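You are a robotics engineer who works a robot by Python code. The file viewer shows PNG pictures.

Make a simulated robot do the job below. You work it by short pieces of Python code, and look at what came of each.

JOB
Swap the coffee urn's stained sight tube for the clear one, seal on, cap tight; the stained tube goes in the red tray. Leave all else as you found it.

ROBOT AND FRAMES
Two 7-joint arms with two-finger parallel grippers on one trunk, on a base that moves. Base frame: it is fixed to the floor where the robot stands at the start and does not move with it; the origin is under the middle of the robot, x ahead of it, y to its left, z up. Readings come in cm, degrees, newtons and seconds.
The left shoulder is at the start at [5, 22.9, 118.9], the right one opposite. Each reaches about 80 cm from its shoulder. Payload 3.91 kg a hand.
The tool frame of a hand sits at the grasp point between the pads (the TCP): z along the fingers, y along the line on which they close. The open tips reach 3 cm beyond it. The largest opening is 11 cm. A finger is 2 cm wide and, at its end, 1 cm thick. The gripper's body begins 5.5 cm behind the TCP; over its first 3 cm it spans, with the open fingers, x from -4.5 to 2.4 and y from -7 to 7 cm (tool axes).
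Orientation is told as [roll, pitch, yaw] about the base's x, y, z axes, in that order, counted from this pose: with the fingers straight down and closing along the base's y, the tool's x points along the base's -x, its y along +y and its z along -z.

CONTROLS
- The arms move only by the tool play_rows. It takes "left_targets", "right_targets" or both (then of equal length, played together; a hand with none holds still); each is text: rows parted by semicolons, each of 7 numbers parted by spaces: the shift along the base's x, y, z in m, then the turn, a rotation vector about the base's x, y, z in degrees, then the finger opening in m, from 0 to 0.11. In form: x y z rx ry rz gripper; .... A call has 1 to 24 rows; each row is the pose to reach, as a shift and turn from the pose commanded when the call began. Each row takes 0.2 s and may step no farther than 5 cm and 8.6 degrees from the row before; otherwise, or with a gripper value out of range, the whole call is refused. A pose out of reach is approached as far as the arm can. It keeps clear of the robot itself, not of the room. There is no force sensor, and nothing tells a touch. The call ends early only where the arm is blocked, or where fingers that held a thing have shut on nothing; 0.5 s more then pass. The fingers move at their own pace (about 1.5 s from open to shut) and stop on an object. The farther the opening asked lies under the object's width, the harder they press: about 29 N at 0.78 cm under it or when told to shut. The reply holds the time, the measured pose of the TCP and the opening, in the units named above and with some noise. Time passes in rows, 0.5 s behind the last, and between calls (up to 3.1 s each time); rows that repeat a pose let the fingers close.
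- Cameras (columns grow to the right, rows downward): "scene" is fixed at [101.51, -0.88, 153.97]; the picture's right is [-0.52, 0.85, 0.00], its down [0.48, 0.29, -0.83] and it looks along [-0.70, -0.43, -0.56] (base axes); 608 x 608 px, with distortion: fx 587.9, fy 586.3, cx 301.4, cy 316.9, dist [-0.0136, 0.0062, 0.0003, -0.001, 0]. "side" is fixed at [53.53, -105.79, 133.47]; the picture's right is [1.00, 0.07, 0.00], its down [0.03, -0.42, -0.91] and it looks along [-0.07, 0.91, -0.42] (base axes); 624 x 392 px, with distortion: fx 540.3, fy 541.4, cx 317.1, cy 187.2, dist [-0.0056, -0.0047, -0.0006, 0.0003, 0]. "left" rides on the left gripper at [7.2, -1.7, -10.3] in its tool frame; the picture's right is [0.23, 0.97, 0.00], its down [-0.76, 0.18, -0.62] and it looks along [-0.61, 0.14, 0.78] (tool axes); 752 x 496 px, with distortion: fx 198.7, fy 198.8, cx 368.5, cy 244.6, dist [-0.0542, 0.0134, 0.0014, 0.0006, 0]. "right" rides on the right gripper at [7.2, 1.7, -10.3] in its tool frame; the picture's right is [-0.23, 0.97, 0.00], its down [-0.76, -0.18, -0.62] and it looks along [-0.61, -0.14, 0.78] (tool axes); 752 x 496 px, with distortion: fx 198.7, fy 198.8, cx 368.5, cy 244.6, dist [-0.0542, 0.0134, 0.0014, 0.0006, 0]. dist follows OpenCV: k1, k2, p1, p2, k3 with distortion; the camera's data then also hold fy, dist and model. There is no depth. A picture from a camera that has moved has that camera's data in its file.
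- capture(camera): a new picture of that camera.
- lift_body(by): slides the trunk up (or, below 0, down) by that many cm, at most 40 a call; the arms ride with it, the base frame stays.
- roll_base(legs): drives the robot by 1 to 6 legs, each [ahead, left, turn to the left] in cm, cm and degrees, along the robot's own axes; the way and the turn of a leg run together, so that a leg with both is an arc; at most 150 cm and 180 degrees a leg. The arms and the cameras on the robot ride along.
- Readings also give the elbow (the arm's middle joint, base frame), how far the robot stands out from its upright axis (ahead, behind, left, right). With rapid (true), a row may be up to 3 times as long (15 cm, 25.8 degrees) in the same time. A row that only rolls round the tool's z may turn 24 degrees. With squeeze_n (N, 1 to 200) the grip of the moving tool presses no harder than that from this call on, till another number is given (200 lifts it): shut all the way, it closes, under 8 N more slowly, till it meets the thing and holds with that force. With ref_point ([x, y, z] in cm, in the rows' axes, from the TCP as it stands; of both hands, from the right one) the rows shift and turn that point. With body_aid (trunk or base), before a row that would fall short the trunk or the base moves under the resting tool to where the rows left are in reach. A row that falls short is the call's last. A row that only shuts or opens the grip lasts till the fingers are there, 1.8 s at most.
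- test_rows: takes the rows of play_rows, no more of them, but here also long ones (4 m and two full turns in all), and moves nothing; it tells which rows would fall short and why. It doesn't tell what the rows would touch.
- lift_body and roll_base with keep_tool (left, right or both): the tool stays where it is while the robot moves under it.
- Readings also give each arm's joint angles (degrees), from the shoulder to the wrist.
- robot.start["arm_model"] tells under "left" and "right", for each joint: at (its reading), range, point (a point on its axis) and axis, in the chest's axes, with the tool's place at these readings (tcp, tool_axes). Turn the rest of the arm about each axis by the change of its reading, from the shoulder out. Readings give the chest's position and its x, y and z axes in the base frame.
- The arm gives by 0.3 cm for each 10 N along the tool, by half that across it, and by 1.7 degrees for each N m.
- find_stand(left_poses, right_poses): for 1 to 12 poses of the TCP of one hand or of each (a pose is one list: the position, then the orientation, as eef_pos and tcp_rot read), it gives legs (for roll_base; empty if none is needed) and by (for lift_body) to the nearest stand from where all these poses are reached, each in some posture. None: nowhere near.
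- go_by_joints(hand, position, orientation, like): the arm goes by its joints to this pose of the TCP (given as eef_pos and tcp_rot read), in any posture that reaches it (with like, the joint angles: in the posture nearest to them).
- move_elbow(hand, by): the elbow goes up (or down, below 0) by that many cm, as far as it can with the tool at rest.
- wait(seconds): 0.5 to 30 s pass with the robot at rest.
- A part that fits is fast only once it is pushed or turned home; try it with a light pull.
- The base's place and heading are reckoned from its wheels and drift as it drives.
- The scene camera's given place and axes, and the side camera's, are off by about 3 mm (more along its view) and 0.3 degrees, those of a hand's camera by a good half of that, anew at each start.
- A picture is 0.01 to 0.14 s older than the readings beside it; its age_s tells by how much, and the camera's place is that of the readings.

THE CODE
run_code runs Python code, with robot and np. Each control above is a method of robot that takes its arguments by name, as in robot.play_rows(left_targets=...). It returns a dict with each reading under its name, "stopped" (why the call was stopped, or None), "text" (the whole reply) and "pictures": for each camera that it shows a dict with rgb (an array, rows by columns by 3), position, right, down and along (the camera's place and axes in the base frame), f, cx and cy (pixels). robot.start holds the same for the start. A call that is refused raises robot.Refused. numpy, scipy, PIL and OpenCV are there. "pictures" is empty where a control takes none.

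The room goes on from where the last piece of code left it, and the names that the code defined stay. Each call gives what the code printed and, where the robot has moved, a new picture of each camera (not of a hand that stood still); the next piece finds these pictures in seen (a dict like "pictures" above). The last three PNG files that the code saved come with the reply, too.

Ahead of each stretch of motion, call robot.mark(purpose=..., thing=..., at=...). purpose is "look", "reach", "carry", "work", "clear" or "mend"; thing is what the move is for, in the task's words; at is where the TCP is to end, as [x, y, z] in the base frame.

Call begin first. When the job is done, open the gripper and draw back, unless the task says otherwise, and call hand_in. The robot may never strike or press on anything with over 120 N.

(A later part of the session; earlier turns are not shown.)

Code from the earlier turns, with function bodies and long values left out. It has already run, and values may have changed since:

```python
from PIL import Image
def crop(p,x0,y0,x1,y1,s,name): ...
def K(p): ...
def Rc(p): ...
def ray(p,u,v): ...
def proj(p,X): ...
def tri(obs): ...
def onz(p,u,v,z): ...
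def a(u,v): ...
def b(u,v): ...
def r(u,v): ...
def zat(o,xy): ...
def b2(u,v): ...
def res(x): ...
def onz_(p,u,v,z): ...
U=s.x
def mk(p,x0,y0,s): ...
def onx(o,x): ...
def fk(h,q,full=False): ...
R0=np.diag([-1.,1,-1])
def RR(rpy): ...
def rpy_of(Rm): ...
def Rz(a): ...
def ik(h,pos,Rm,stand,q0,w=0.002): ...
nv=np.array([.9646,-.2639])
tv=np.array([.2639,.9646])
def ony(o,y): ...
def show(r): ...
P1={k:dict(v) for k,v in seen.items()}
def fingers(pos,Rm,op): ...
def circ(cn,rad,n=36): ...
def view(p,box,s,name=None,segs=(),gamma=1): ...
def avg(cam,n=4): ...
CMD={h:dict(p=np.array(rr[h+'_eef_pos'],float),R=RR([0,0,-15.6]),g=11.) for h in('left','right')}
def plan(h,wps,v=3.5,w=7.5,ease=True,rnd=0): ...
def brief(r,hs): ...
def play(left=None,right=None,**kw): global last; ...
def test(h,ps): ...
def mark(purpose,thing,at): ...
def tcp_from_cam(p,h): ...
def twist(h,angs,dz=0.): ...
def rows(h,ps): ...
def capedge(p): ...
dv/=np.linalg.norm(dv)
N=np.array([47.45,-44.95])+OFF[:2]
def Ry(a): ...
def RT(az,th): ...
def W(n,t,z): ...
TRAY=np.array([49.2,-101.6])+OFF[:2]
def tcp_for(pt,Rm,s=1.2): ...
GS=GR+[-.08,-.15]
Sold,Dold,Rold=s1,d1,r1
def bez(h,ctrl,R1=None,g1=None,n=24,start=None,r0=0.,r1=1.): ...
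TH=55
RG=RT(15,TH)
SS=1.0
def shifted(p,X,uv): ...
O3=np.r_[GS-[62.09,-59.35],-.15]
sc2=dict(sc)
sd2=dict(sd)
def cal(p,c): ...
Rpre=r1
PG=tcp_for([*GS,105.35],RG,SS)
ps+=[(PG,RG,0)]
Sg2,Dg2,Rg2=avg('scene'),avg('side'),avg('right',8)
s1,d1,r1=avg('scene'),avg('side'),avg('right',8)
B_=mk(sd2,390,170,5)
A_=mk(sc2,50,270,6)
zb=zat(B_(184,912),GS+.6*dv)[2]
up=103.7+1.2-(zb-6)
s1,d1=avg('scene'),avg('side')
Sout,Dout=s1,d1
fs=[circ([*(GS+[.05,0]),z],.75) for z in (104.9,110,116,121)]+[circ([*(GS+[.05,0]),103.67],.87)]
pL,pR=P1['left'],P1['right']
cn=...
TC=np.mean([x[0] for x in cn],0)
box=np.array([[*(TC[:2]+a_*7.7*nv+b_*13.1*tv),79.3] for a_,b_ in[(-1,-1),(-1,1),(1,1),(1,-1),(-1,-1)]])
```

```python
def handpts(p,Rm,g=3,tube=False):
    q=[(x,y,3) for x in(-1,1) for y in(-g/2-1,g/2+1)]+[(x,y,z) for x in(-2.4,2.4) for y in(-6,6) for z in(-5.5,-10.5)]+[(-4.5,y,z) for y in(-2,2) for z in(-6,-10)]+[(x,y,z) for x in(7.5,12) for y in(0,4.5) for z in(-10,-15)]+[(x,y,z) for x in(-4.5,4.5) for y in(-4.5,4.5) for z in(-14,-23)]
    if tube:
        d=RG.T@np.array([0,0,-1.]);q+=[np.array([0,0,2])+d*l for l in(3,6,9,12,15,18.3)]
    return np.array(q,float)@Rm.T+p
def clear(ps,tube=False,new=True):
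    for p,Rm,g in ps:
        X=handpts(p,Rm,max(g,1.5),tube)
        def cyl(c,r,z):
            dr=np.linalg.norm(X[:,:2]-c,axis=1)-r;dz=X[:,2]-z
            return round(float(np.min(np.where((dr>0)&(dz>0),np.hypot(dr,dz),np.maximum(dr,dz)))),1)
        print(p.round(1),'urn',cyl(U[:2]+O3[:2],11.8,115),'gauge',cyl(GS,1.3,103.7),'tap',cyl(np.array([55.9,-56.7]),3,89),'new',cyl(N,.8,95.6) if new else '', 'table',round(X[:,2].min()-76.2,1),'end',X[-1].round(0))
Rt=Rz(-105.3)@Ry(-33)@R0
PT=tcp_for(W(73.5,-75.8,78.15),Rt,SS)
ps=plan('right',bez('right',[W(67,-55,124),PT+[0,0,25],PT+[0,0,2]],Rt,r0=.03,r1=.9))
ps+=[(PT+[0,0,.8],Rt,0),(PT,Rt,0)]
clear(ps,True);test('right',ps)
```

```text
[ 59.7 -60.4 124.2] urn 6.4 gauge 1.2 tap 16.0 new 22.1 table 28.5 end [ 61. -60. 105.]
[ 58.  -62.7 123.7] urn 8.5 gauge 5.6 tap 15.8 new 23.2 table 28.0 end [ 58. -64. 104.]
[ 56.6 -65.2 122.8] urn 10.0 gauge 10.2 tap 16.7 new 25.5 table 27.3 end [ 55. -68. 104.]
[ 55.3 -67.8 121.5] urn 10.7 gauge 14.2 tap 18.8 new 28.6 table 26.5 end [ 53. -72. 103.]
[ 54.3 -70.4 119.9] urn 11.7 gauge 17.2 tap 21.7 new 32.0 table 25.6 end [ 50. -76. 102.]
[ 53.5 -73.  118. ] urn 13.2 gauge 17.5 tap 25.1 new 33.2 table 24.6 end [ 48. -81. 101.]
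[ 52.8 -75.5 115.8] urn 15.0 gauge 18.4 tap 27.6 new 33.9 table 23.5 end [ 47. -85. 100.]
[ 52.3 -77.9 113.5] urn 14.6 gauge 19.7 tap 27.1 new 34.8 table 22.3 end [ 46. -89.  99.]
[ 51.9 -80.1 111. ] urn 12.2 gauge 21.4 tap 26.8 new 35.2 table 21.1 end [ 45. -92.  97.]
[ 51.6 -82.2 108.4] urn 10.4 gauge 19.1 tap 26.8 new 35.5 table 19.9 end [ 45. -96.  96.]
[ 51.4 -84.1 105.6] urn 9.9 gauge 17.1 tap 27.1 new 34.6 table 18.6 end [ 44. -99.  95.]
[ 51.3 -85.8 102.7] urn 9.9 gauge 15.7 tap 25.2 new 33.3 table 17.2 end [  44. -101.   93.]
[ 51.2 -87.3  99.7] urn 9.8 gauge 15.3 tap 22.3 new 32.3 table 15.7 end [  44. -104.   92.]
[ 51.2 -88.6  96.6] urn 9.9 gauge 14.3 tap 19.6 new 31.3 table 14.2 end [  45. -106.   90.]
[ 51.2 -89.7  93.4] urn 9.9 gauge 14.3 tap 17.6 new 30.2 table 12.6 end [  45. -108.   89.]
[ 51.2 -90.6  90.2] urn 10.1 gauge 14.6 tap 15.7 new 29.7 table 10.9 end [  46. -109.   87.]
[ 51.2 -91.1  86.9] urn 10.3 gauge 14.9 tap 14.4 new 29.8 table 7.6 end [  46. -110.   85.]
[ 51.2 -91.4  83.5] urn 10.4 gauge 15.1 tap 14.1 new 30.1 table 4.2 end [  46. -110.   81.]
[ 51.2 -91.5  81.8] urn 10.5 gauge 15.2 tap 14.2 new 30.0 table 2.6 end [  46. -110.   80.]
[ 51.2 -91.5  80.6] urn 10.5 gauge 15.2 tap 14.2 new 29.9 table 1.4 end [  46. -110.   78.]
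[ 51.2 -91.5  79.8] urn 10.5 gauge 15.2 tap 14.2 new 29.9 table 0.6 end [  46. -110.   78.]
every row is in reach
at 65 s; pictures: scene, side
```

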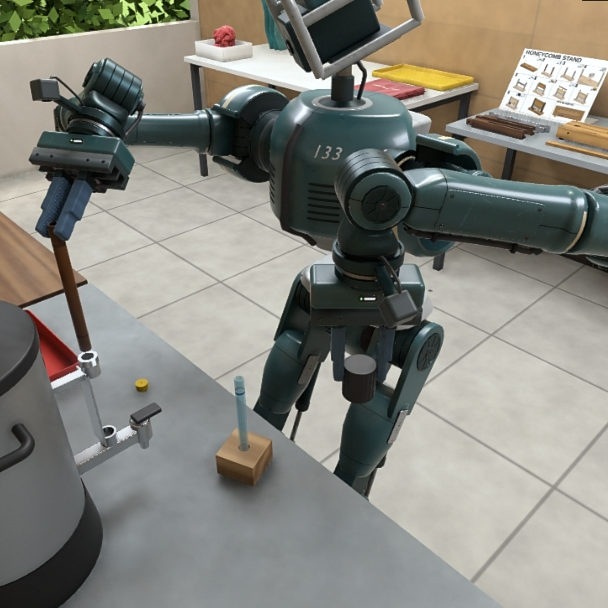

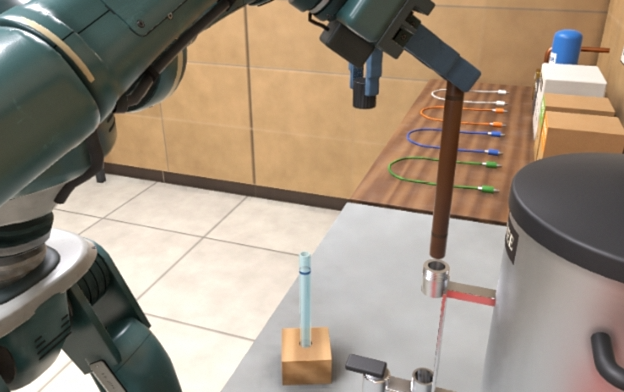

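```python
mark('carry','stained tube',PT)
r_=play(right=ps)
s1,r1=avg('scene'),avg('right')
view(s1,(0,280,130,400),8,'a.png',gamma=.8)
```

```text
t 69.8 stopped None chest [9.2, -46.02, 118.92]
  right [51.22, -91.3, 79.9] [0.2, -32.7, -105.3] 1.47 | cmd [ 51.18 -91.46  79.83] [   0.   -33.  -105.3] | q [70.6, 31.6, -101.9, 67.6, -122.7, 86.2, -43.8] el [28.89, -90.54, 109.4]
at 70 s; pictures: scene, right, side, a.png
```

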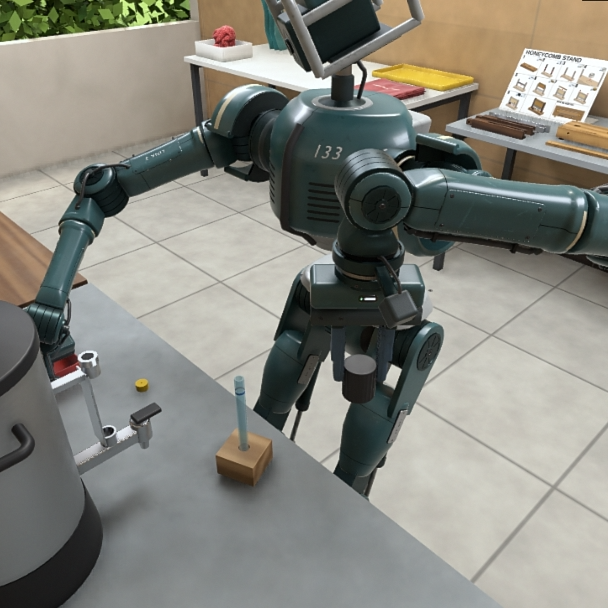

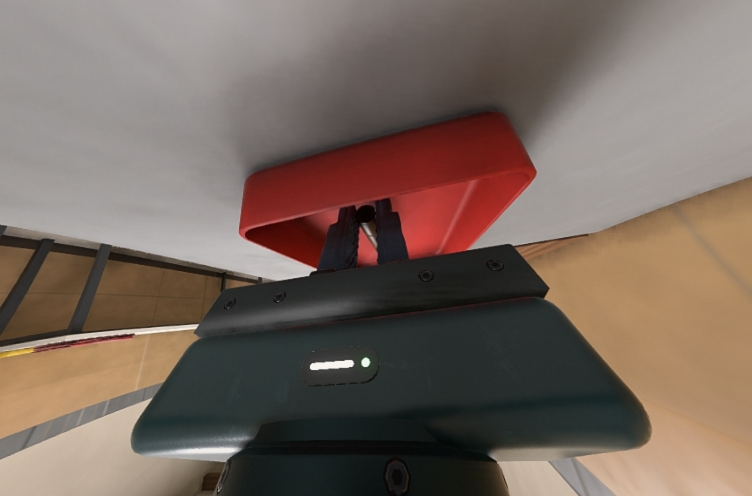

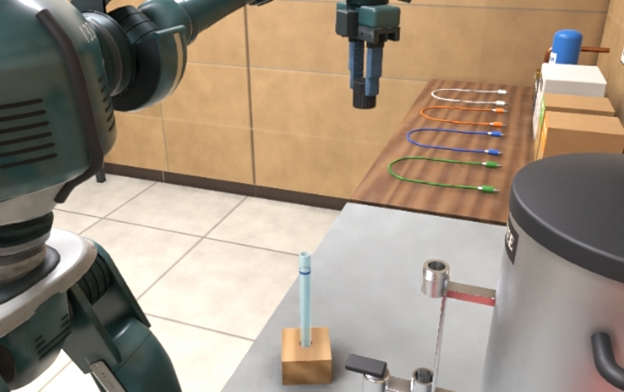

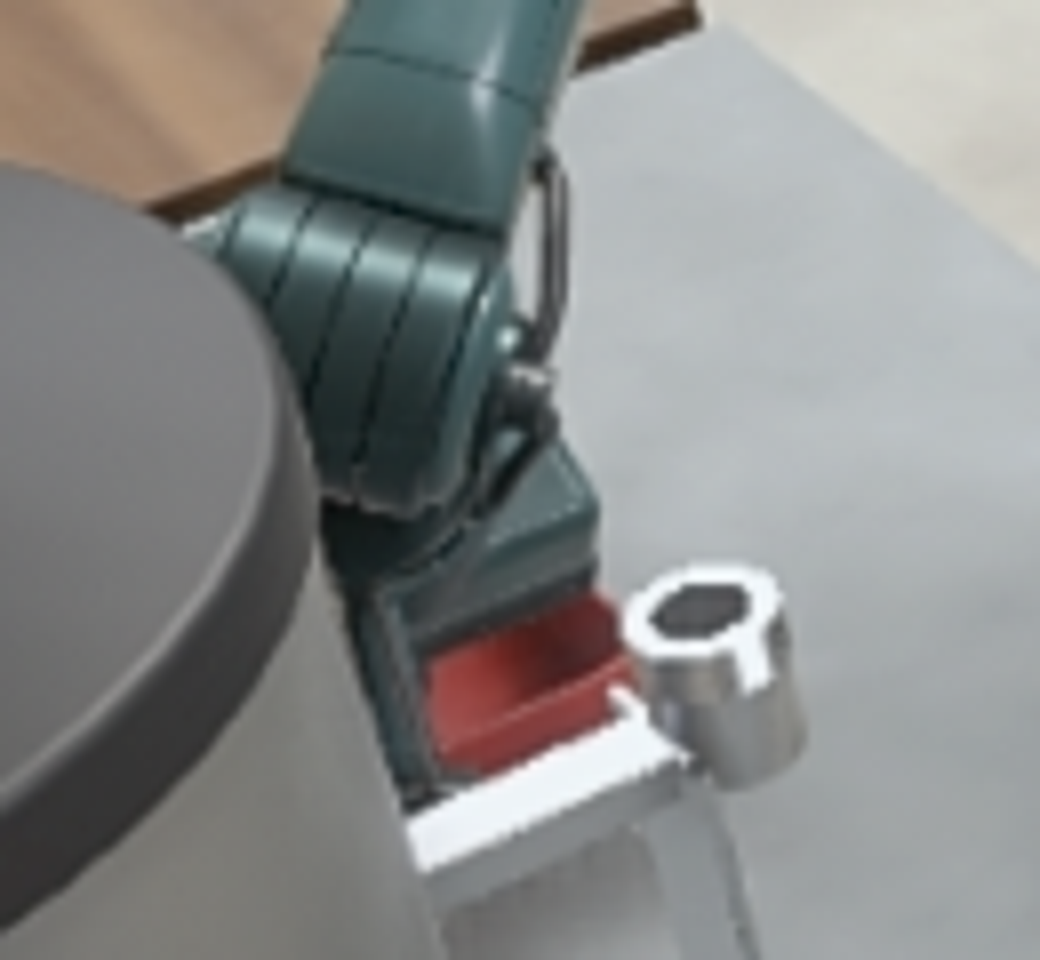

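```python
mark('clear','stained tube',PT+[0,0,5])
r_=play(right=[(PT,Rt,3.4)])
NT=tri([(sc2,*a(956,353)[1:]),(sd2,*b(179,178)[1:])]);NH=tri([(sc2,*a(976,629)[1:]),(sd2,*b(182,535)[1:])]);print(NT,NH)
NT=NT[0]
RN=RT(40,TH)
PN=tcp_for(NT-[0,0,.45],RN,SS);pre=PN-RN[:,2]*3
ps=plan('right',bez('right',[PT+[0,0,22],pre-RN[:,2]*16,pre],RN,3.4,r0=.05,r1=.95))
clear(ps);test('right',ps)
```

```text
t 70.4 stopped None chest [9.2, -46.02, 118.92]
  right [51.17, -91.32, 79.9] [0.2, -32.7, -105.3] 3.39 | cmd [ 51.18 -91.46  79.83] [   0.   -33.  -105.3] | q [70.6, 31.7, -101.9, 67.8, -122.8, 86.2, -43.8] el [28.41, -90.49, 109.64]
(array([ 47.72, -44.25,  95.43]), [0.04, 0.04]) (array([ 47.74, -44.26,  80.41]), [0.04, 0.04])
[ 51.1 -91.3  81.6] urn 10.5 gauge 15.1 tap 14.1 new 29.9 table 2.3 end [ 60. -77.  98.]
[ 50.9 -90.8  85. ] urn 10.5 gauge 15.0 tap 14.2 new 29.8 table 5.6 end [ 59. -77. 103.]
[ 50.3 -89.5  88.1] urn 10.8 gauge 14.7 tap 15.5 new 29.2 table 8.7 end [ 58. -78. 107.]
[ 49.5 -87.7  91. ] urn 11.2 gauge 14.3 tap 16.1 new 28.8 table 11.4 end [ 57. -78. 112.]
[ 48.6 -85.4  93.4] urn 11.8 gauge 13.7 tap 17.1 new 28.4 table 13.9 end [ 55. -78. 115.]
[ 47.6 -82.8  95.5] urn 12.5 gauge 13.6 tap 18.6 new 27.3 table 16.0 end [ 53. -77. 118.]
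[ 46.6 -80.1  97.3] urn 13.2 gauge 13.0 tap 20.2 new 26.4 table 17.8 end [ 51. -76. 120.]
[ 45.6 -77.1  98.8] urn 13.9 gauge 13.2 tap 19.8 new 25.7 table 19.3 end [ 49. -75. 122.]
[ 44.6 -74.  100. ] urn 14.9 gauge 14.0 tap 18.2 new 25.2 table 20.4 end [ 47. -74. 124.]
[ 43.7 -70.8 100.9] urn 16.1 gauge 15.2 tap 16.8 new 23.8 table 21.3 end [ 44. -73. 125.]
[ 42.9 -67.5 101.6] urn 17.4 gauge 16.5 tap 15.5 new 20.6 table 21.9 end [ 42. -71. 125.]
[ 42.2 -64.1 102. ] urn 18.8 gauge 16.2 tap 14.6 new 17.5 table 22.4 end [ 40. -70. 125.]
[ 41.6 -60.7 102.1] urn 20.3 gauge 15.8 tap 14.0 new 14.4 table 22.6 end [ 38. -68. 125.]
[ 41.4 -57.2 102. ] urn 21.8 gauge 15.9 tap 13.5 new 11.5 table 22.5 end [ 37. -66. 124.]
[ 41.5 -53.8 101.4] urn 22.9 gauge 16.3 tap 12.9 new 8.6 table 22.1 end [ 35. -65. 122.]
[ 42.2 -50.6 100.3] urn 23.4 gauge 16.7 tap 12.4 new 6.0 table 21.4 end [ 34. -63. 119.]
[ 43.6 -47.9  98.8] urn 23.1 gauge 16.5 tap 11.6 new 3.5 table 20.1 end [ 34. -62. 116.]
[ 44.6 -46.9  97.8] urn 22.7 gauge 15.8 tap 11.1 new 2.4 table 19.1 end [ 35. -61. 115.]
every row is in reach
at 71 s; pictures: scene, right, side
```

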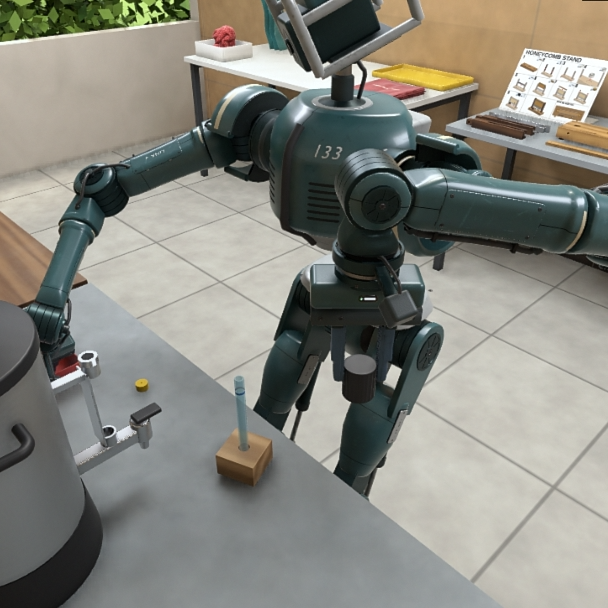

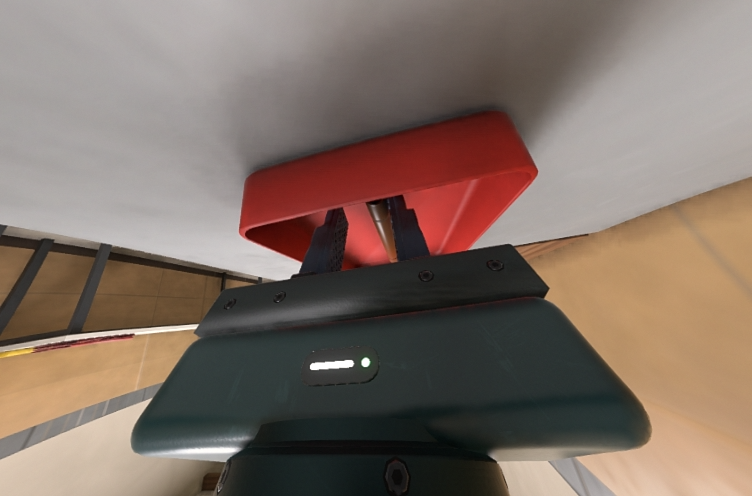

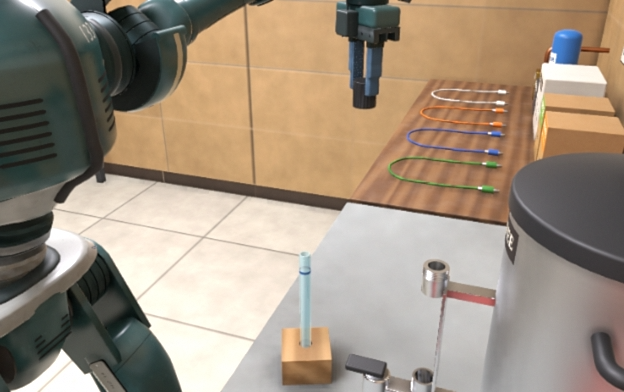

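```python
mark('reach','clear tube',PN)
r_=play(right=ps)
s1,d1,r1=avg('scene'),avg('side'),avg('right',8)
tp,tR=tcp_from_cam(r1,'right');print(tp,rpy_of(tR))
c=CMD['right'];fs=fingers(c['p'],c['R'],r_['right_opening'])+[circ(NT,.75)]
view(cal(s1,sc2),(195,320,285,410),10,'a.png',fs);view(cal(d1,sd2),(255,205,345,295),10,'b.png',fs)
Image.fromarray(np.hstack([view(p,(325,165,415,265),8,gamma=.8) for p in(Rpre,r1)])).save('c.png')
```

```text
t 75.2 stopped None chest [9.26, -46.07, 119.0]
  right [44.76, -46.69, 97.89] [-0.2, 55.0, -140.2] 3.39 | cmd [ 44.58 -46.88  97.85] [  -0.   55. -140.] | q [56.7, 22.9, -83.8, 129.3, -159.1, 64.8, 50.6] el [28.79, -85.93, 102.99]
[ 44.62925696 -46.64533512  98.05689971] [  -0.14021767   54.86950464 -140.16449874]
at 75 s; pictures: scene, right, side, a.png, b.png, c.png
```

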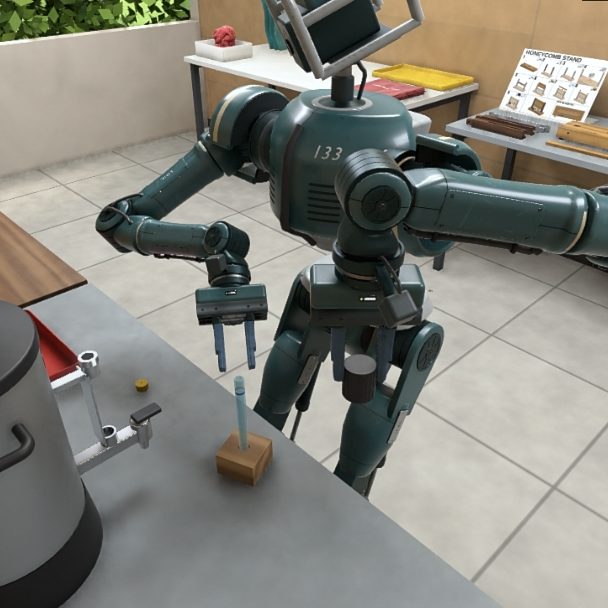

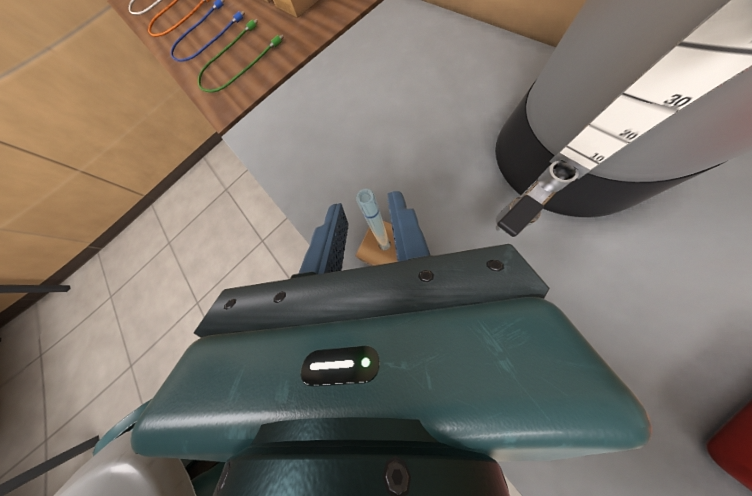

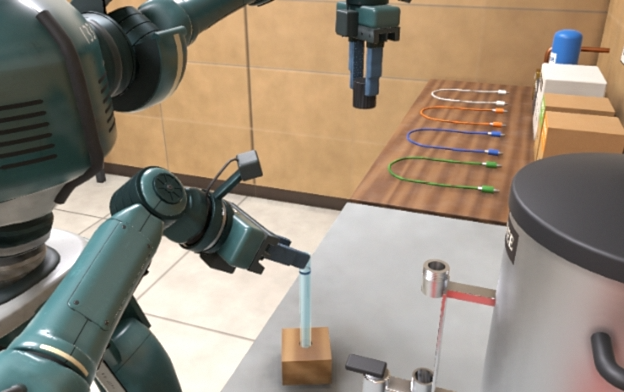

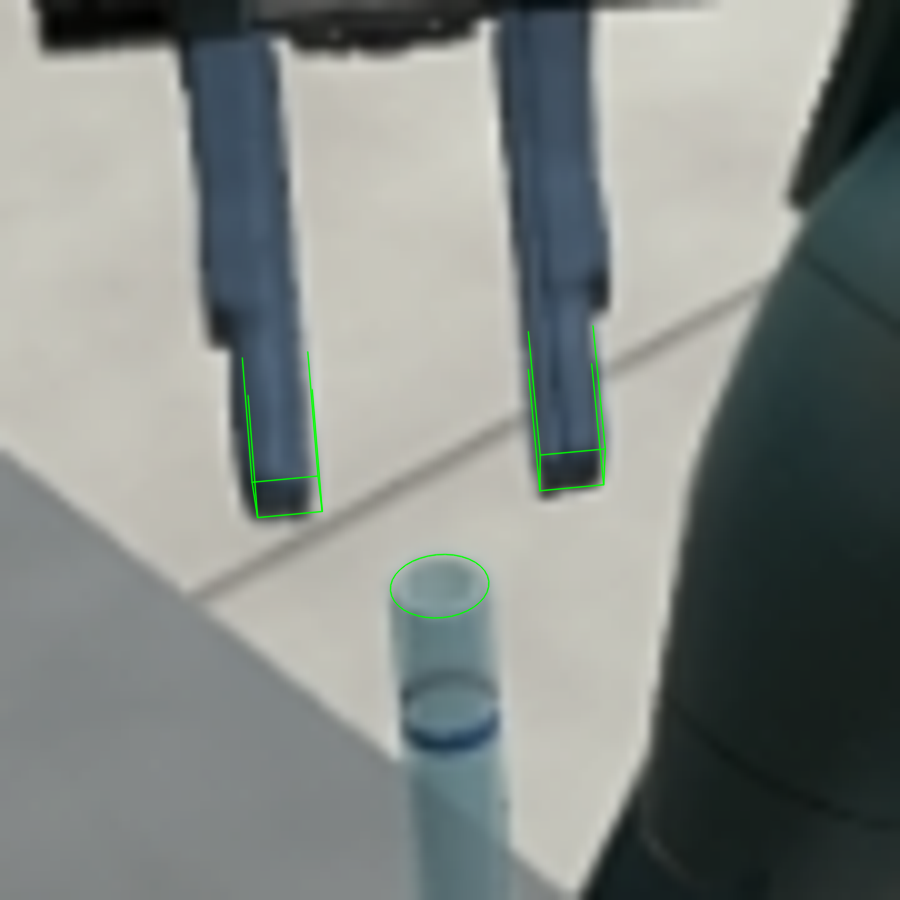

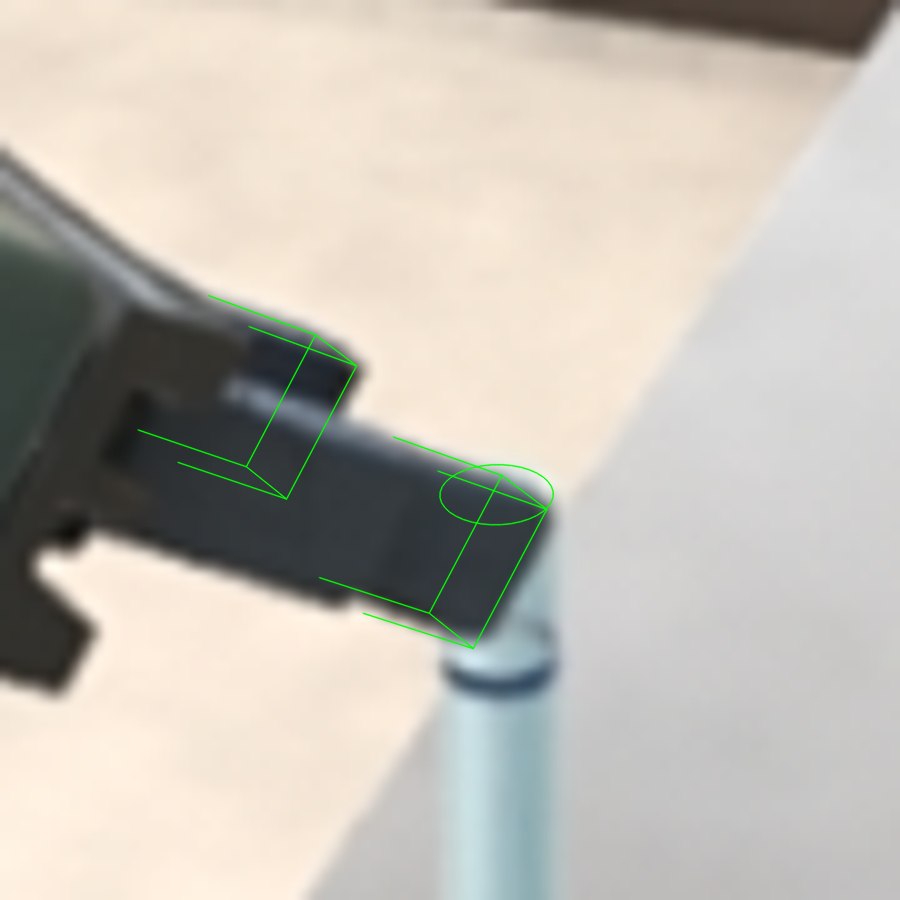

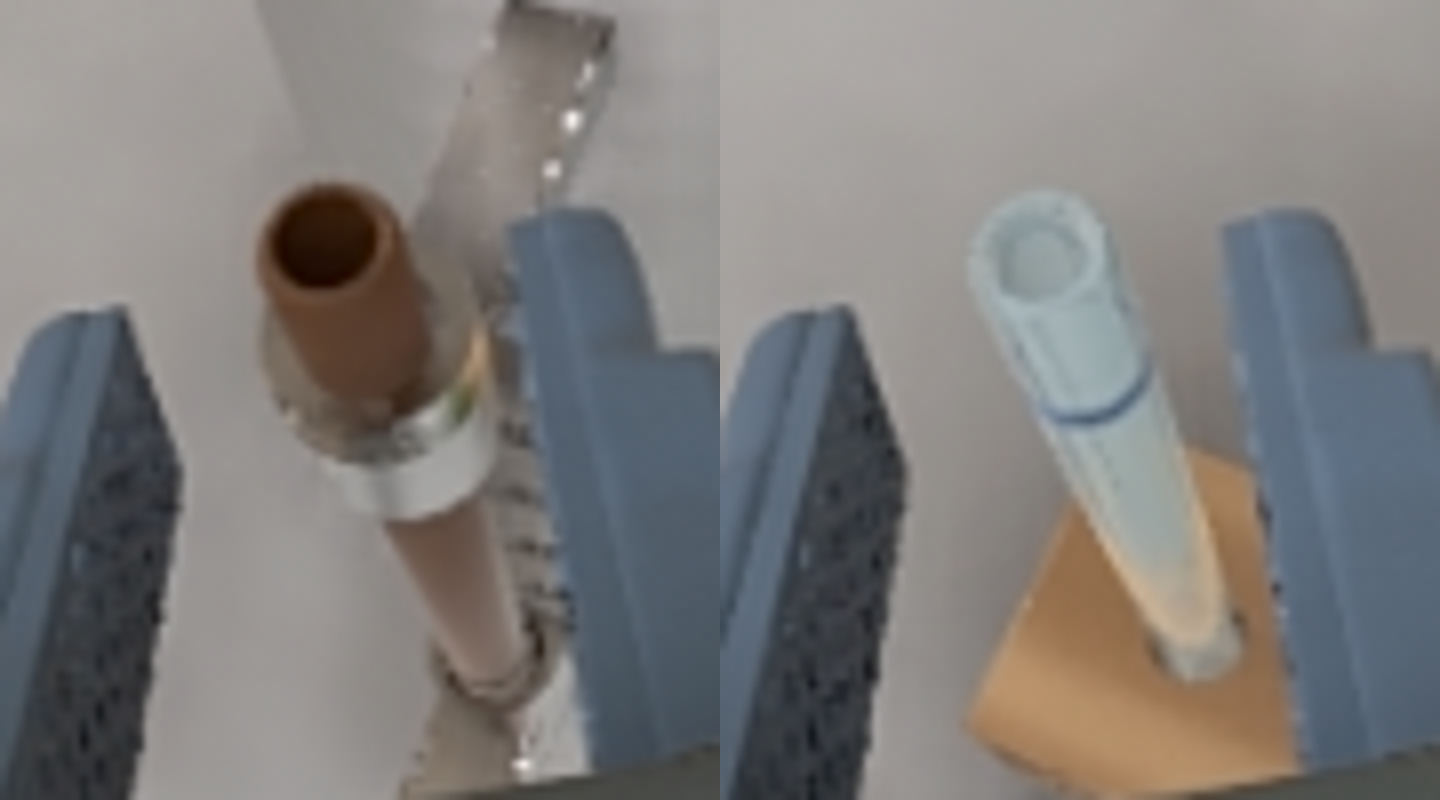

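```python
fw=Rz(40)@[1,0,0];lf=Rz(40)@[0,1,0]
PN2=PN-.1*fw+.07*lf
ps=plan('right',[(PN2,None,2.8)],v=1.2);ps+=[(PN2,RN,0)]
r_=play(right=ps,squeeze_n=22)
Sg3,Dg3,Rg3=avg('scene'),avg('side'),avg('right',8)
PH=PG+[.05,0,up]
mark('carry','clear tube',PG)
r_=play(right=plan('right',[(PN2+[0,0,6],None,None)],v=1.3))
s1,d1,r1=avg('scene'),avg('side'),avg('right',8)
fs=[circ(NT+[0,0,6-l],.75) for l in (2.55,10,18.7)]
view(cal(s1,sc2),(195,310,295,490),6,'a.png',fs);view(cal(d1,sd2),(255,190,355,390),6,'b.png',fs)
Image.fromarray(np.hstack([view(p,(335,180,405,260),7,gamma=.8) for p in(Rg2,Rg3,r1)])).save('c.png')
```

```text
t 77.5 stopped None chest [9.26, -46.07, 118.98]
  right [46.32, -45.26, 96.21] [0.0, 54.8, -140.1] 1.46 | cmd [ 46.34 -45.31  96.13] [   0.   55. -140.] | q [56.3, 19.7, -85.3, 123.4, -160.6, 62.0, 50.5] el [29.6, -84.01, 102.59]
t 79.2 stopped None chest [9.26, -46.07, 119.02]
  right [46.39, -45.22, 102.12] [0.0, 54.8, -140.1] 1.47 | cmd [ 46.34 -45.31 102.13] [   0.   55. -140.] | q [63.1, 18.0, -80.0, 127.2, -151.3, 68.8, 50.7] el [31.88, -84.03, 105.52]
at 79 s; pictures: scene, right, side, a.png, b.png, c.png
```

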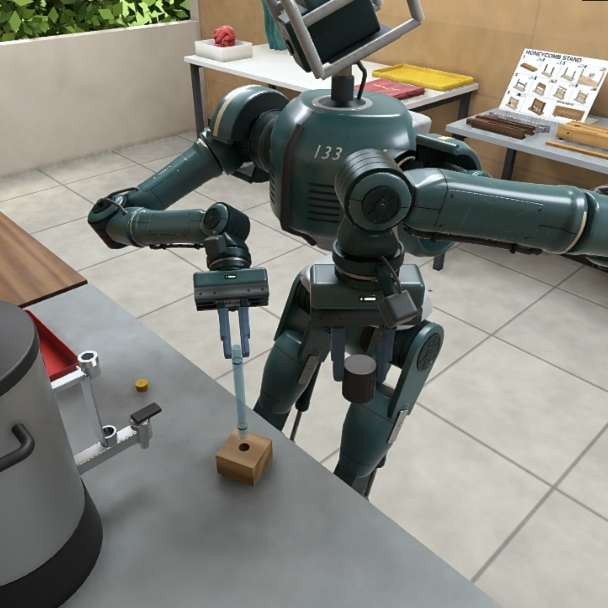

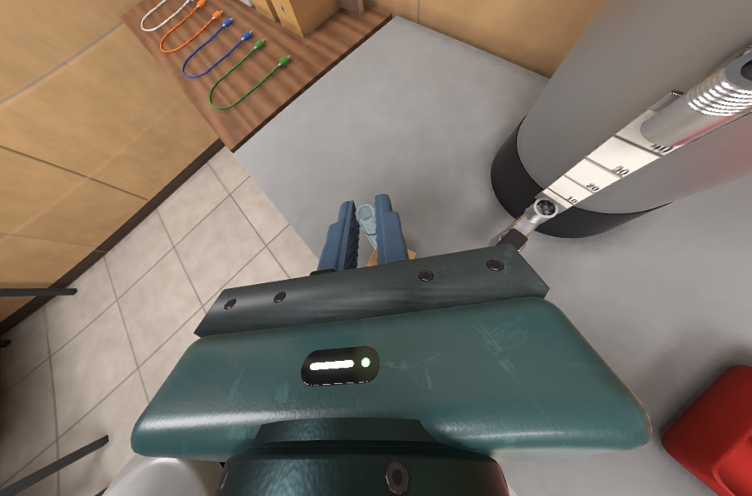

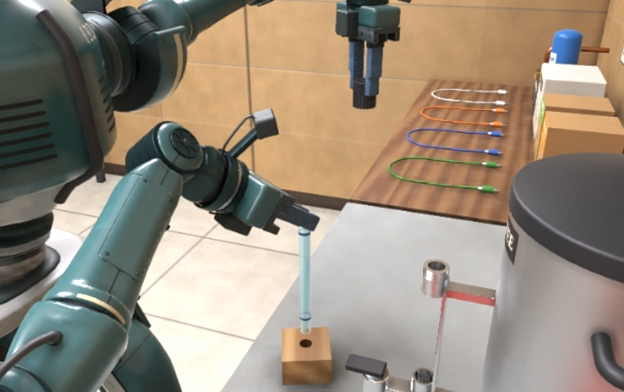

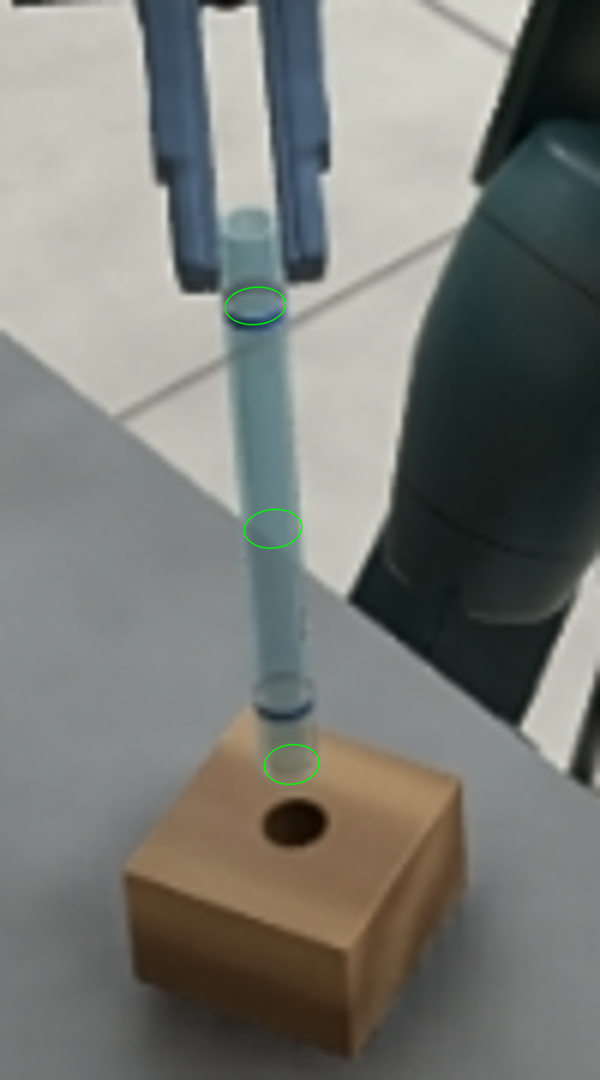

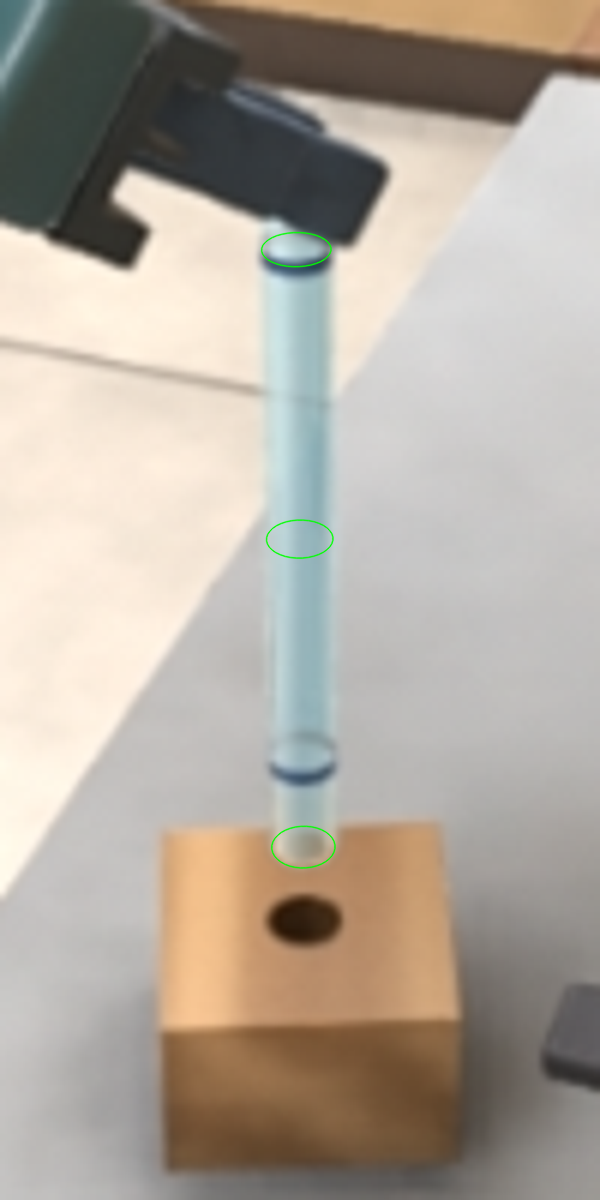

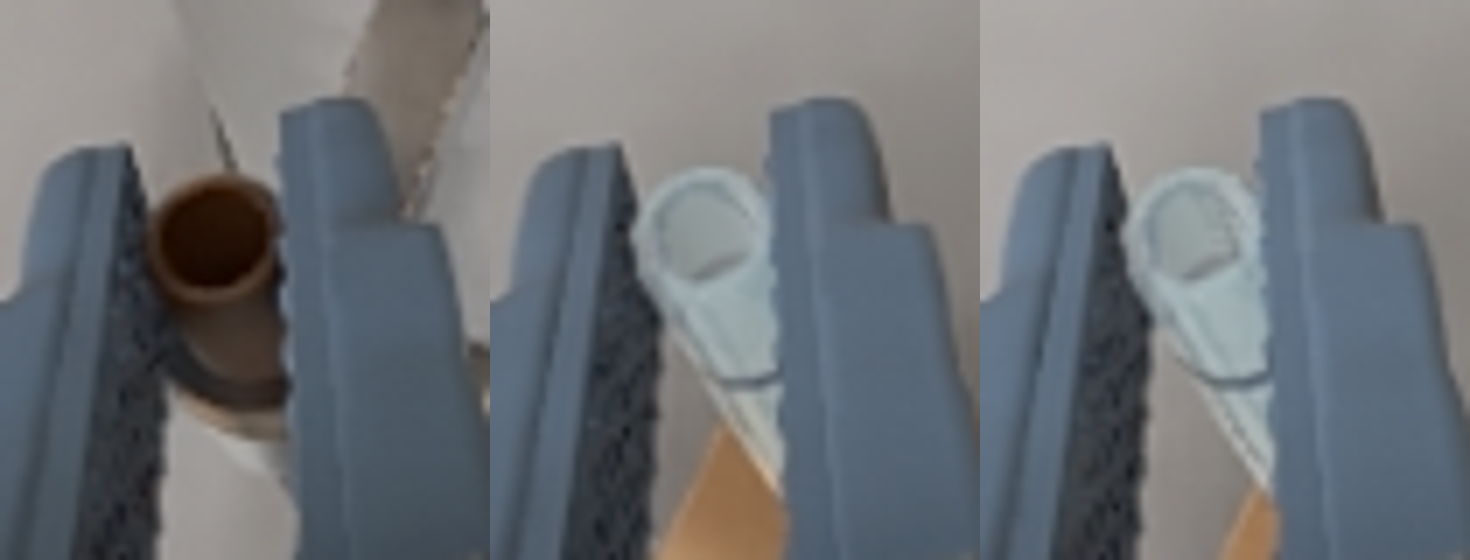

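```python
PH2=PH-.08*(Rz(15)@[1,0,0])
c=CMD['right']
ps=plan('right',bez('right',[c['p']+[1,-1,16],PH2+[-7,6,4],PH2],RG),v=3.2)
clear(ps,True,False);test('right',ps)
r_=play(right=ps)
s1,d1=avg('scene',8),avg('side',8)
fs=[circ([*(GS+[.05,0]),z],.75) for z in (104.9,107.45,121.06)]+[circ([*(GS+[.05,0]),103.67],.85)]
Image.fromarray(np.hstack([view(cal(p,sc2),(65,320,105,375),16,None,fs) for p in(Sout,s1)])).save('a.png')
Image.fromarray(np.hstack([view(cal(p,sd2),(418,222,458,280),16,None,fs) for p in(Dout,d1)])).save('b.png')
Image.fromarray(np.vstack([np.hstack([view(cal(p,sc2),(38,220,83,265),12,None,fs) for p in(Sout,s1)]),np.hstack([view(cal(p,sd2),(433,75,478,120),12,None,fs) for p in(Dout,d1)])])).save('c.png')
```

```text
[ 46.5 -45.4 103.7] urn 21.4 gauge 15.5 tap 11.8 new  table 8.0 end [ 48. -44.  84.]
[ 46.8 -45.8 106.8] urn 21.1 gauge 16.4 tap 11.2 new  table 11.1 end [ 48. -45.  87.]
[ 47.3 -46.3 109.8] urn 20.7 gauge 16.4 tap 10.5 new  table 14.2 end [ 49. -45.  90.]
[ 48.  -47.  112.8] urn 20.2 gauge 16.4 tap 10.4 new  table 17.2 end [ 49. -46.  93.]
[ 48.9 -47.9 115.7] urn 19.0 gauge 15.4 tap 10.9 new  table 20.1 end [ 50. -47.  96.]
[ 50.  -49.1 118.4] urn 17.6 gauge 13.8 tap 11.9 new  table 22.8 end [ 51. -48.  99.]
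[ 51.4 -50.4 120.9] urn 16.3 gauge 11.8 tap 13.3 new  table 25.2 end [ 53. -50. 101.]
[ 53.1 -52.1 123. ] urn 15.0 gauge 9.3 tap 14.7 new  table 27.3 end [ 55. -51. 104.]
[ 55.1 -54.  124.5] urn 12.8 gauge 6.7 tap 16.0 new  table 28.8 end [ 57. -53. 105.]
[ 57.3 -56.1 125.1] urn 9.9 gauge 3.9 tap 16.7 new  table 29.5 end [ 59. -56. 106.]
[ 59.6 -58.1 124.8] urn 7.0 gauge 1.7 tap 16.5 new  table 29.1 end [ 61. -58. 105.]
[ 60.7 -59.1 124.3] urn 5.6 gauge 1.1 tap 16.3 new  table 28.6 end [ 62. -59. 105.]
every row is in reach
t 82.0 stopped None chest [9.26, -46.06, 119.02]
  right [60.84, -58.97, 124.41] [-0.2, 54.9, -165.4] 1.47 | cmd [ 60.73 -59.11 124.29] [   0.   55. -165.] | q [87.8, 18.6, -56.1, 101.3, -126.1, 84.2, 42.5] el [34.42, -85.36, 118.87]
at 82 s; pictures: scene, right, side, a.png, b.png, c.png
```

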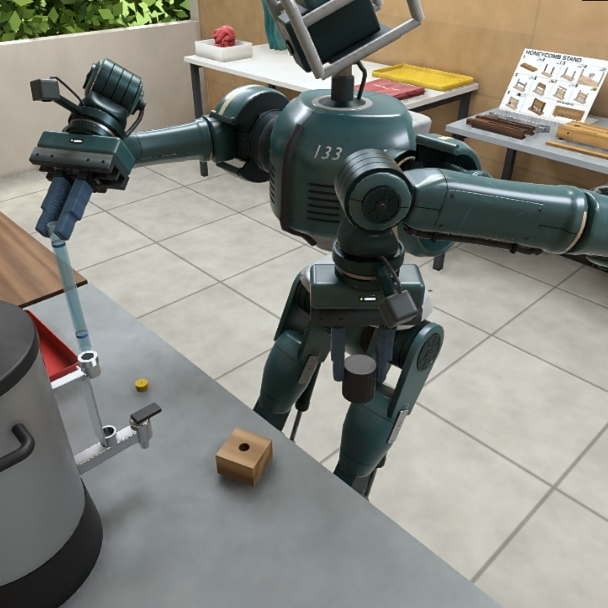

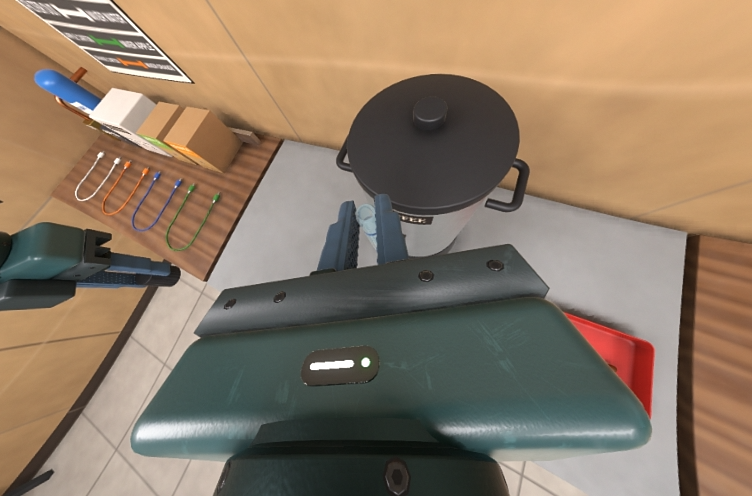

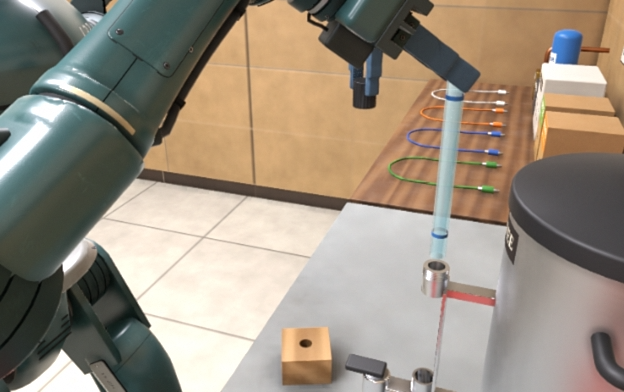

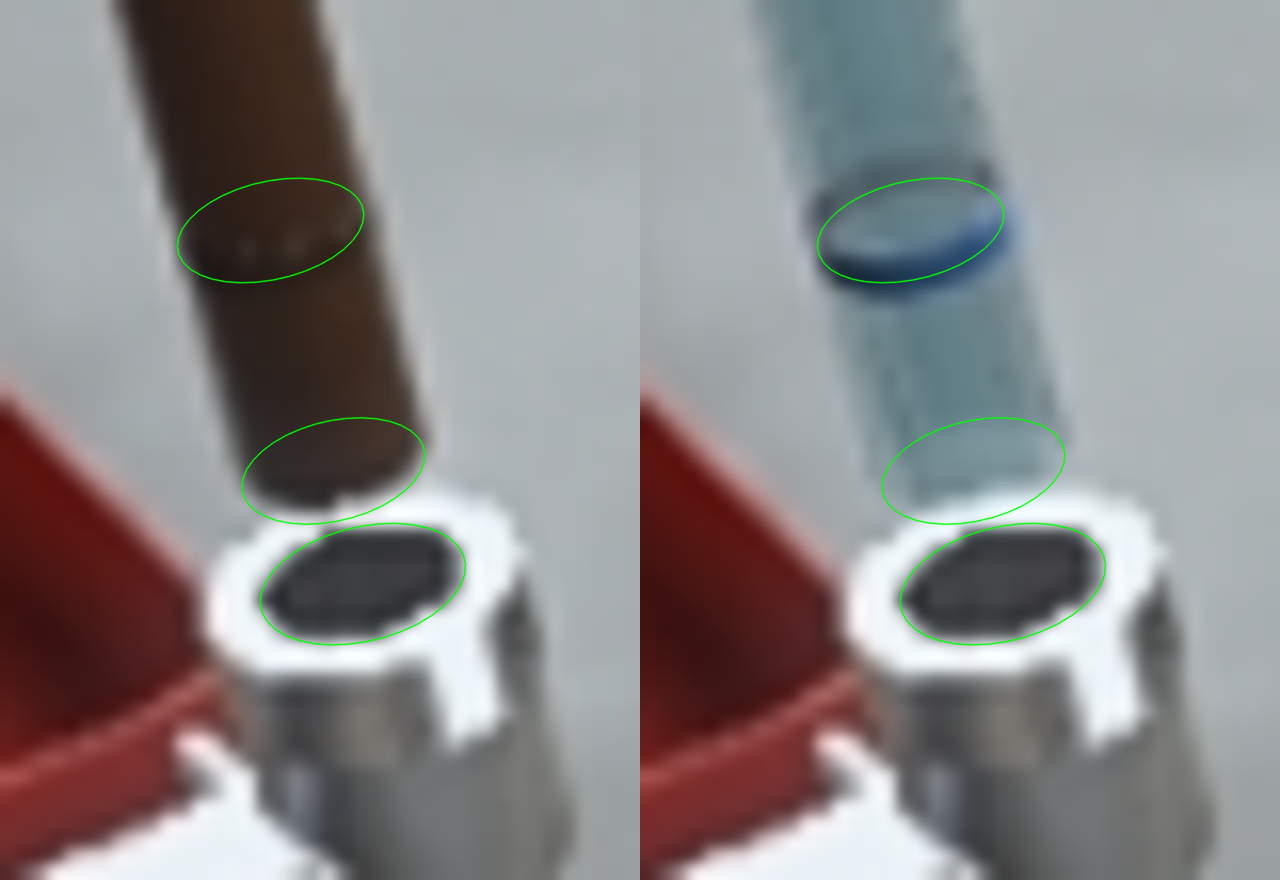

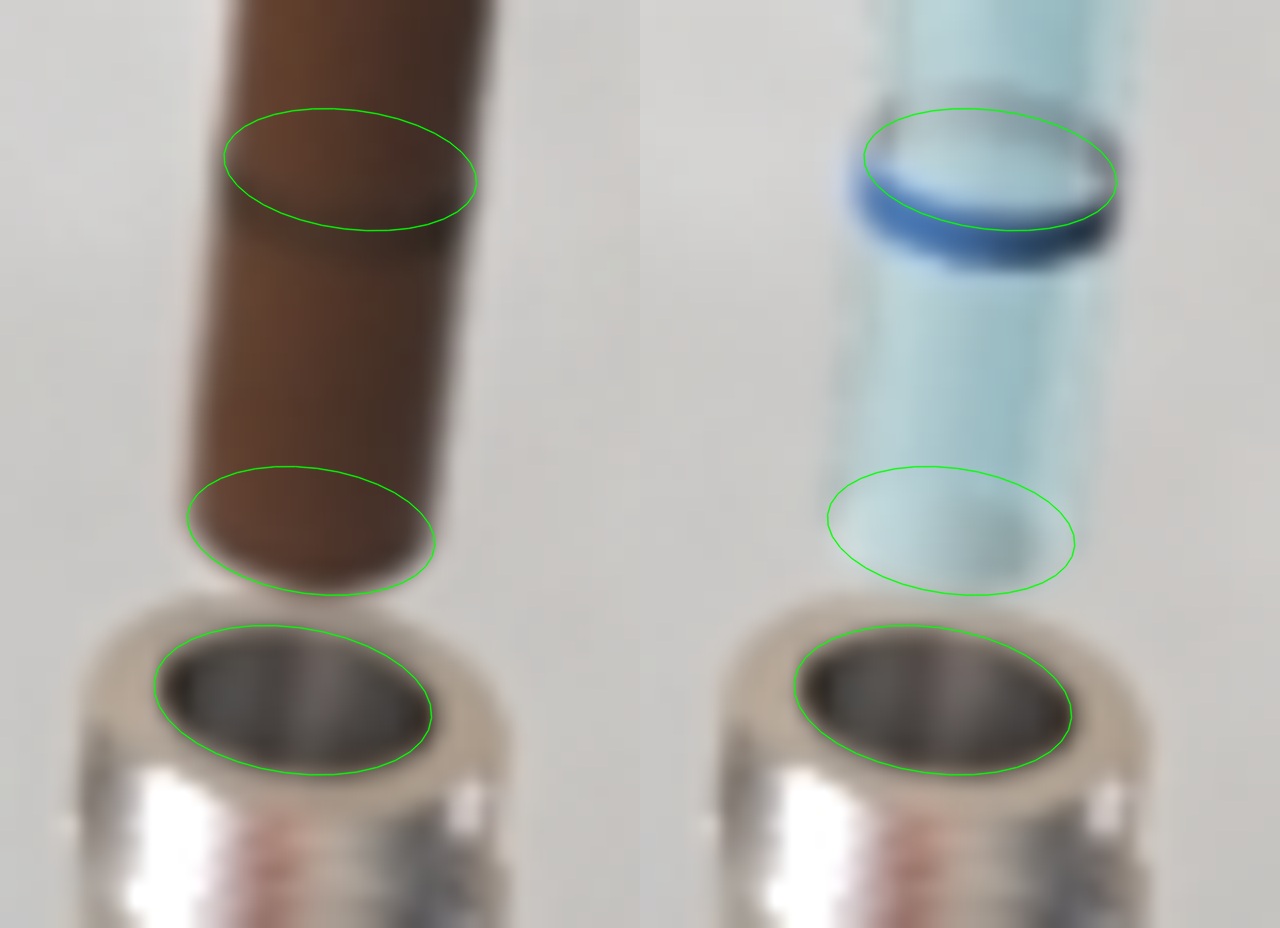

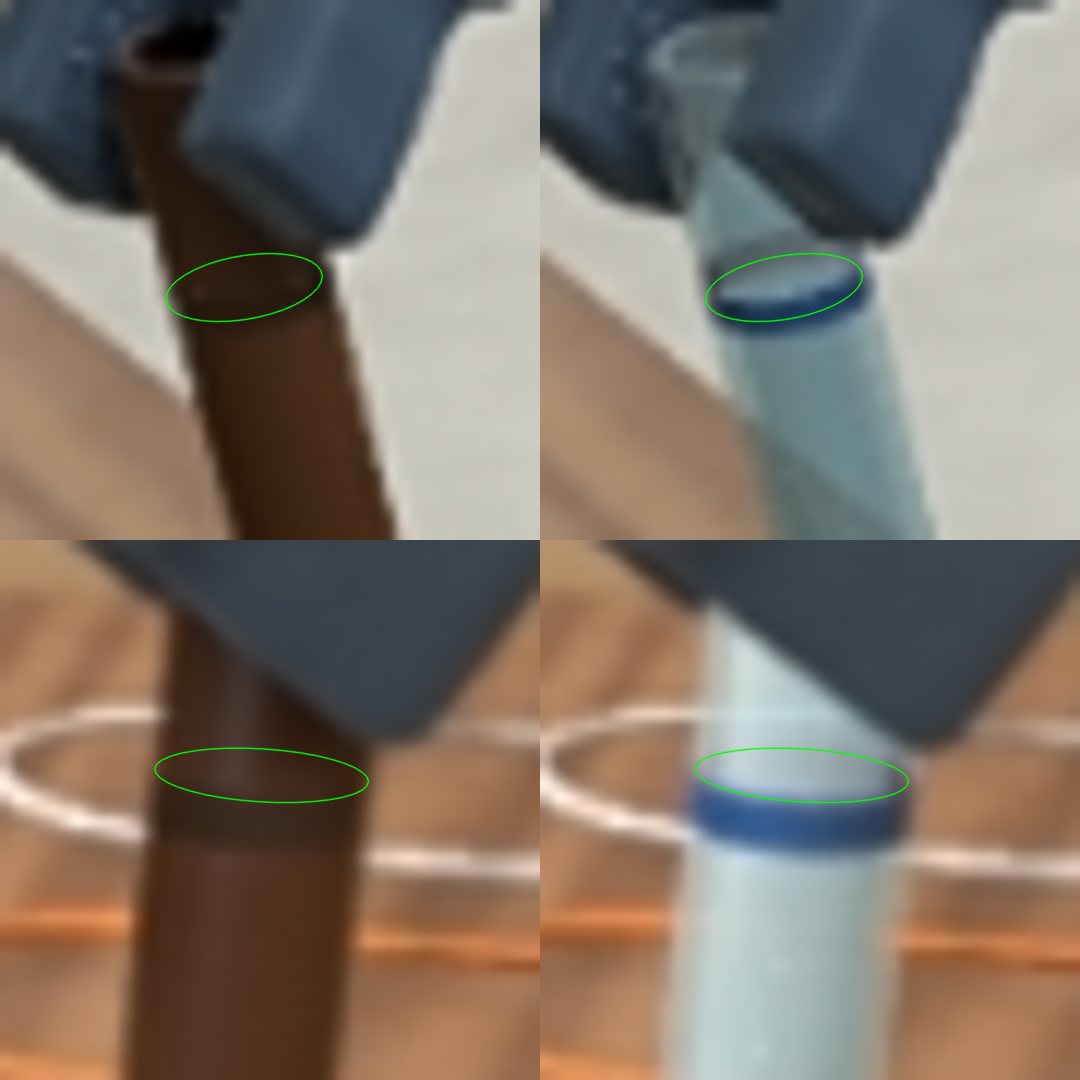

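```python
Rhov2=avg('right',6)
ps=[(PH2+[0,0,-z],RG,0) for z in (.5,.9,1.2,1.5,1.8)]
r_=play(right=ps)
s1,d1,r1=avg('scene',6),avg('side',6),avg('right',6)
fs=[circ([*(GS+[.05,0]),z-1.8],.75) for z in (107.45,)]
Image.fromarray(np.hstack([view(cal(s1,sc2),(65,320,105,378),16,None,fs),view(cal(d1,sd2),(418,222,458,280),16,None,fs)])).save('a.png')
Image.fromarray(np.hstack([view(p,(335,180,405,260),7,gamma=.8) for p in(Rhov2,r1)])).save('c.png')
```

```text
t 83.4 stopped None chest [9.26, -46.07, 119.02]
  right [60.88, -59.11, 122.56] [-0.2, 54.9, -165.4] 1.47 | cmd [ 60.73 -59.11 122.49] [  -0.   55. -165.] | q [85.7, 19.4, -57.2, 102.9, -127.8, 82.9, 43.2] el [34.32, -85.91, 117.78]
at 83 s; pictures: scene, right, side, a.png, c.png
```

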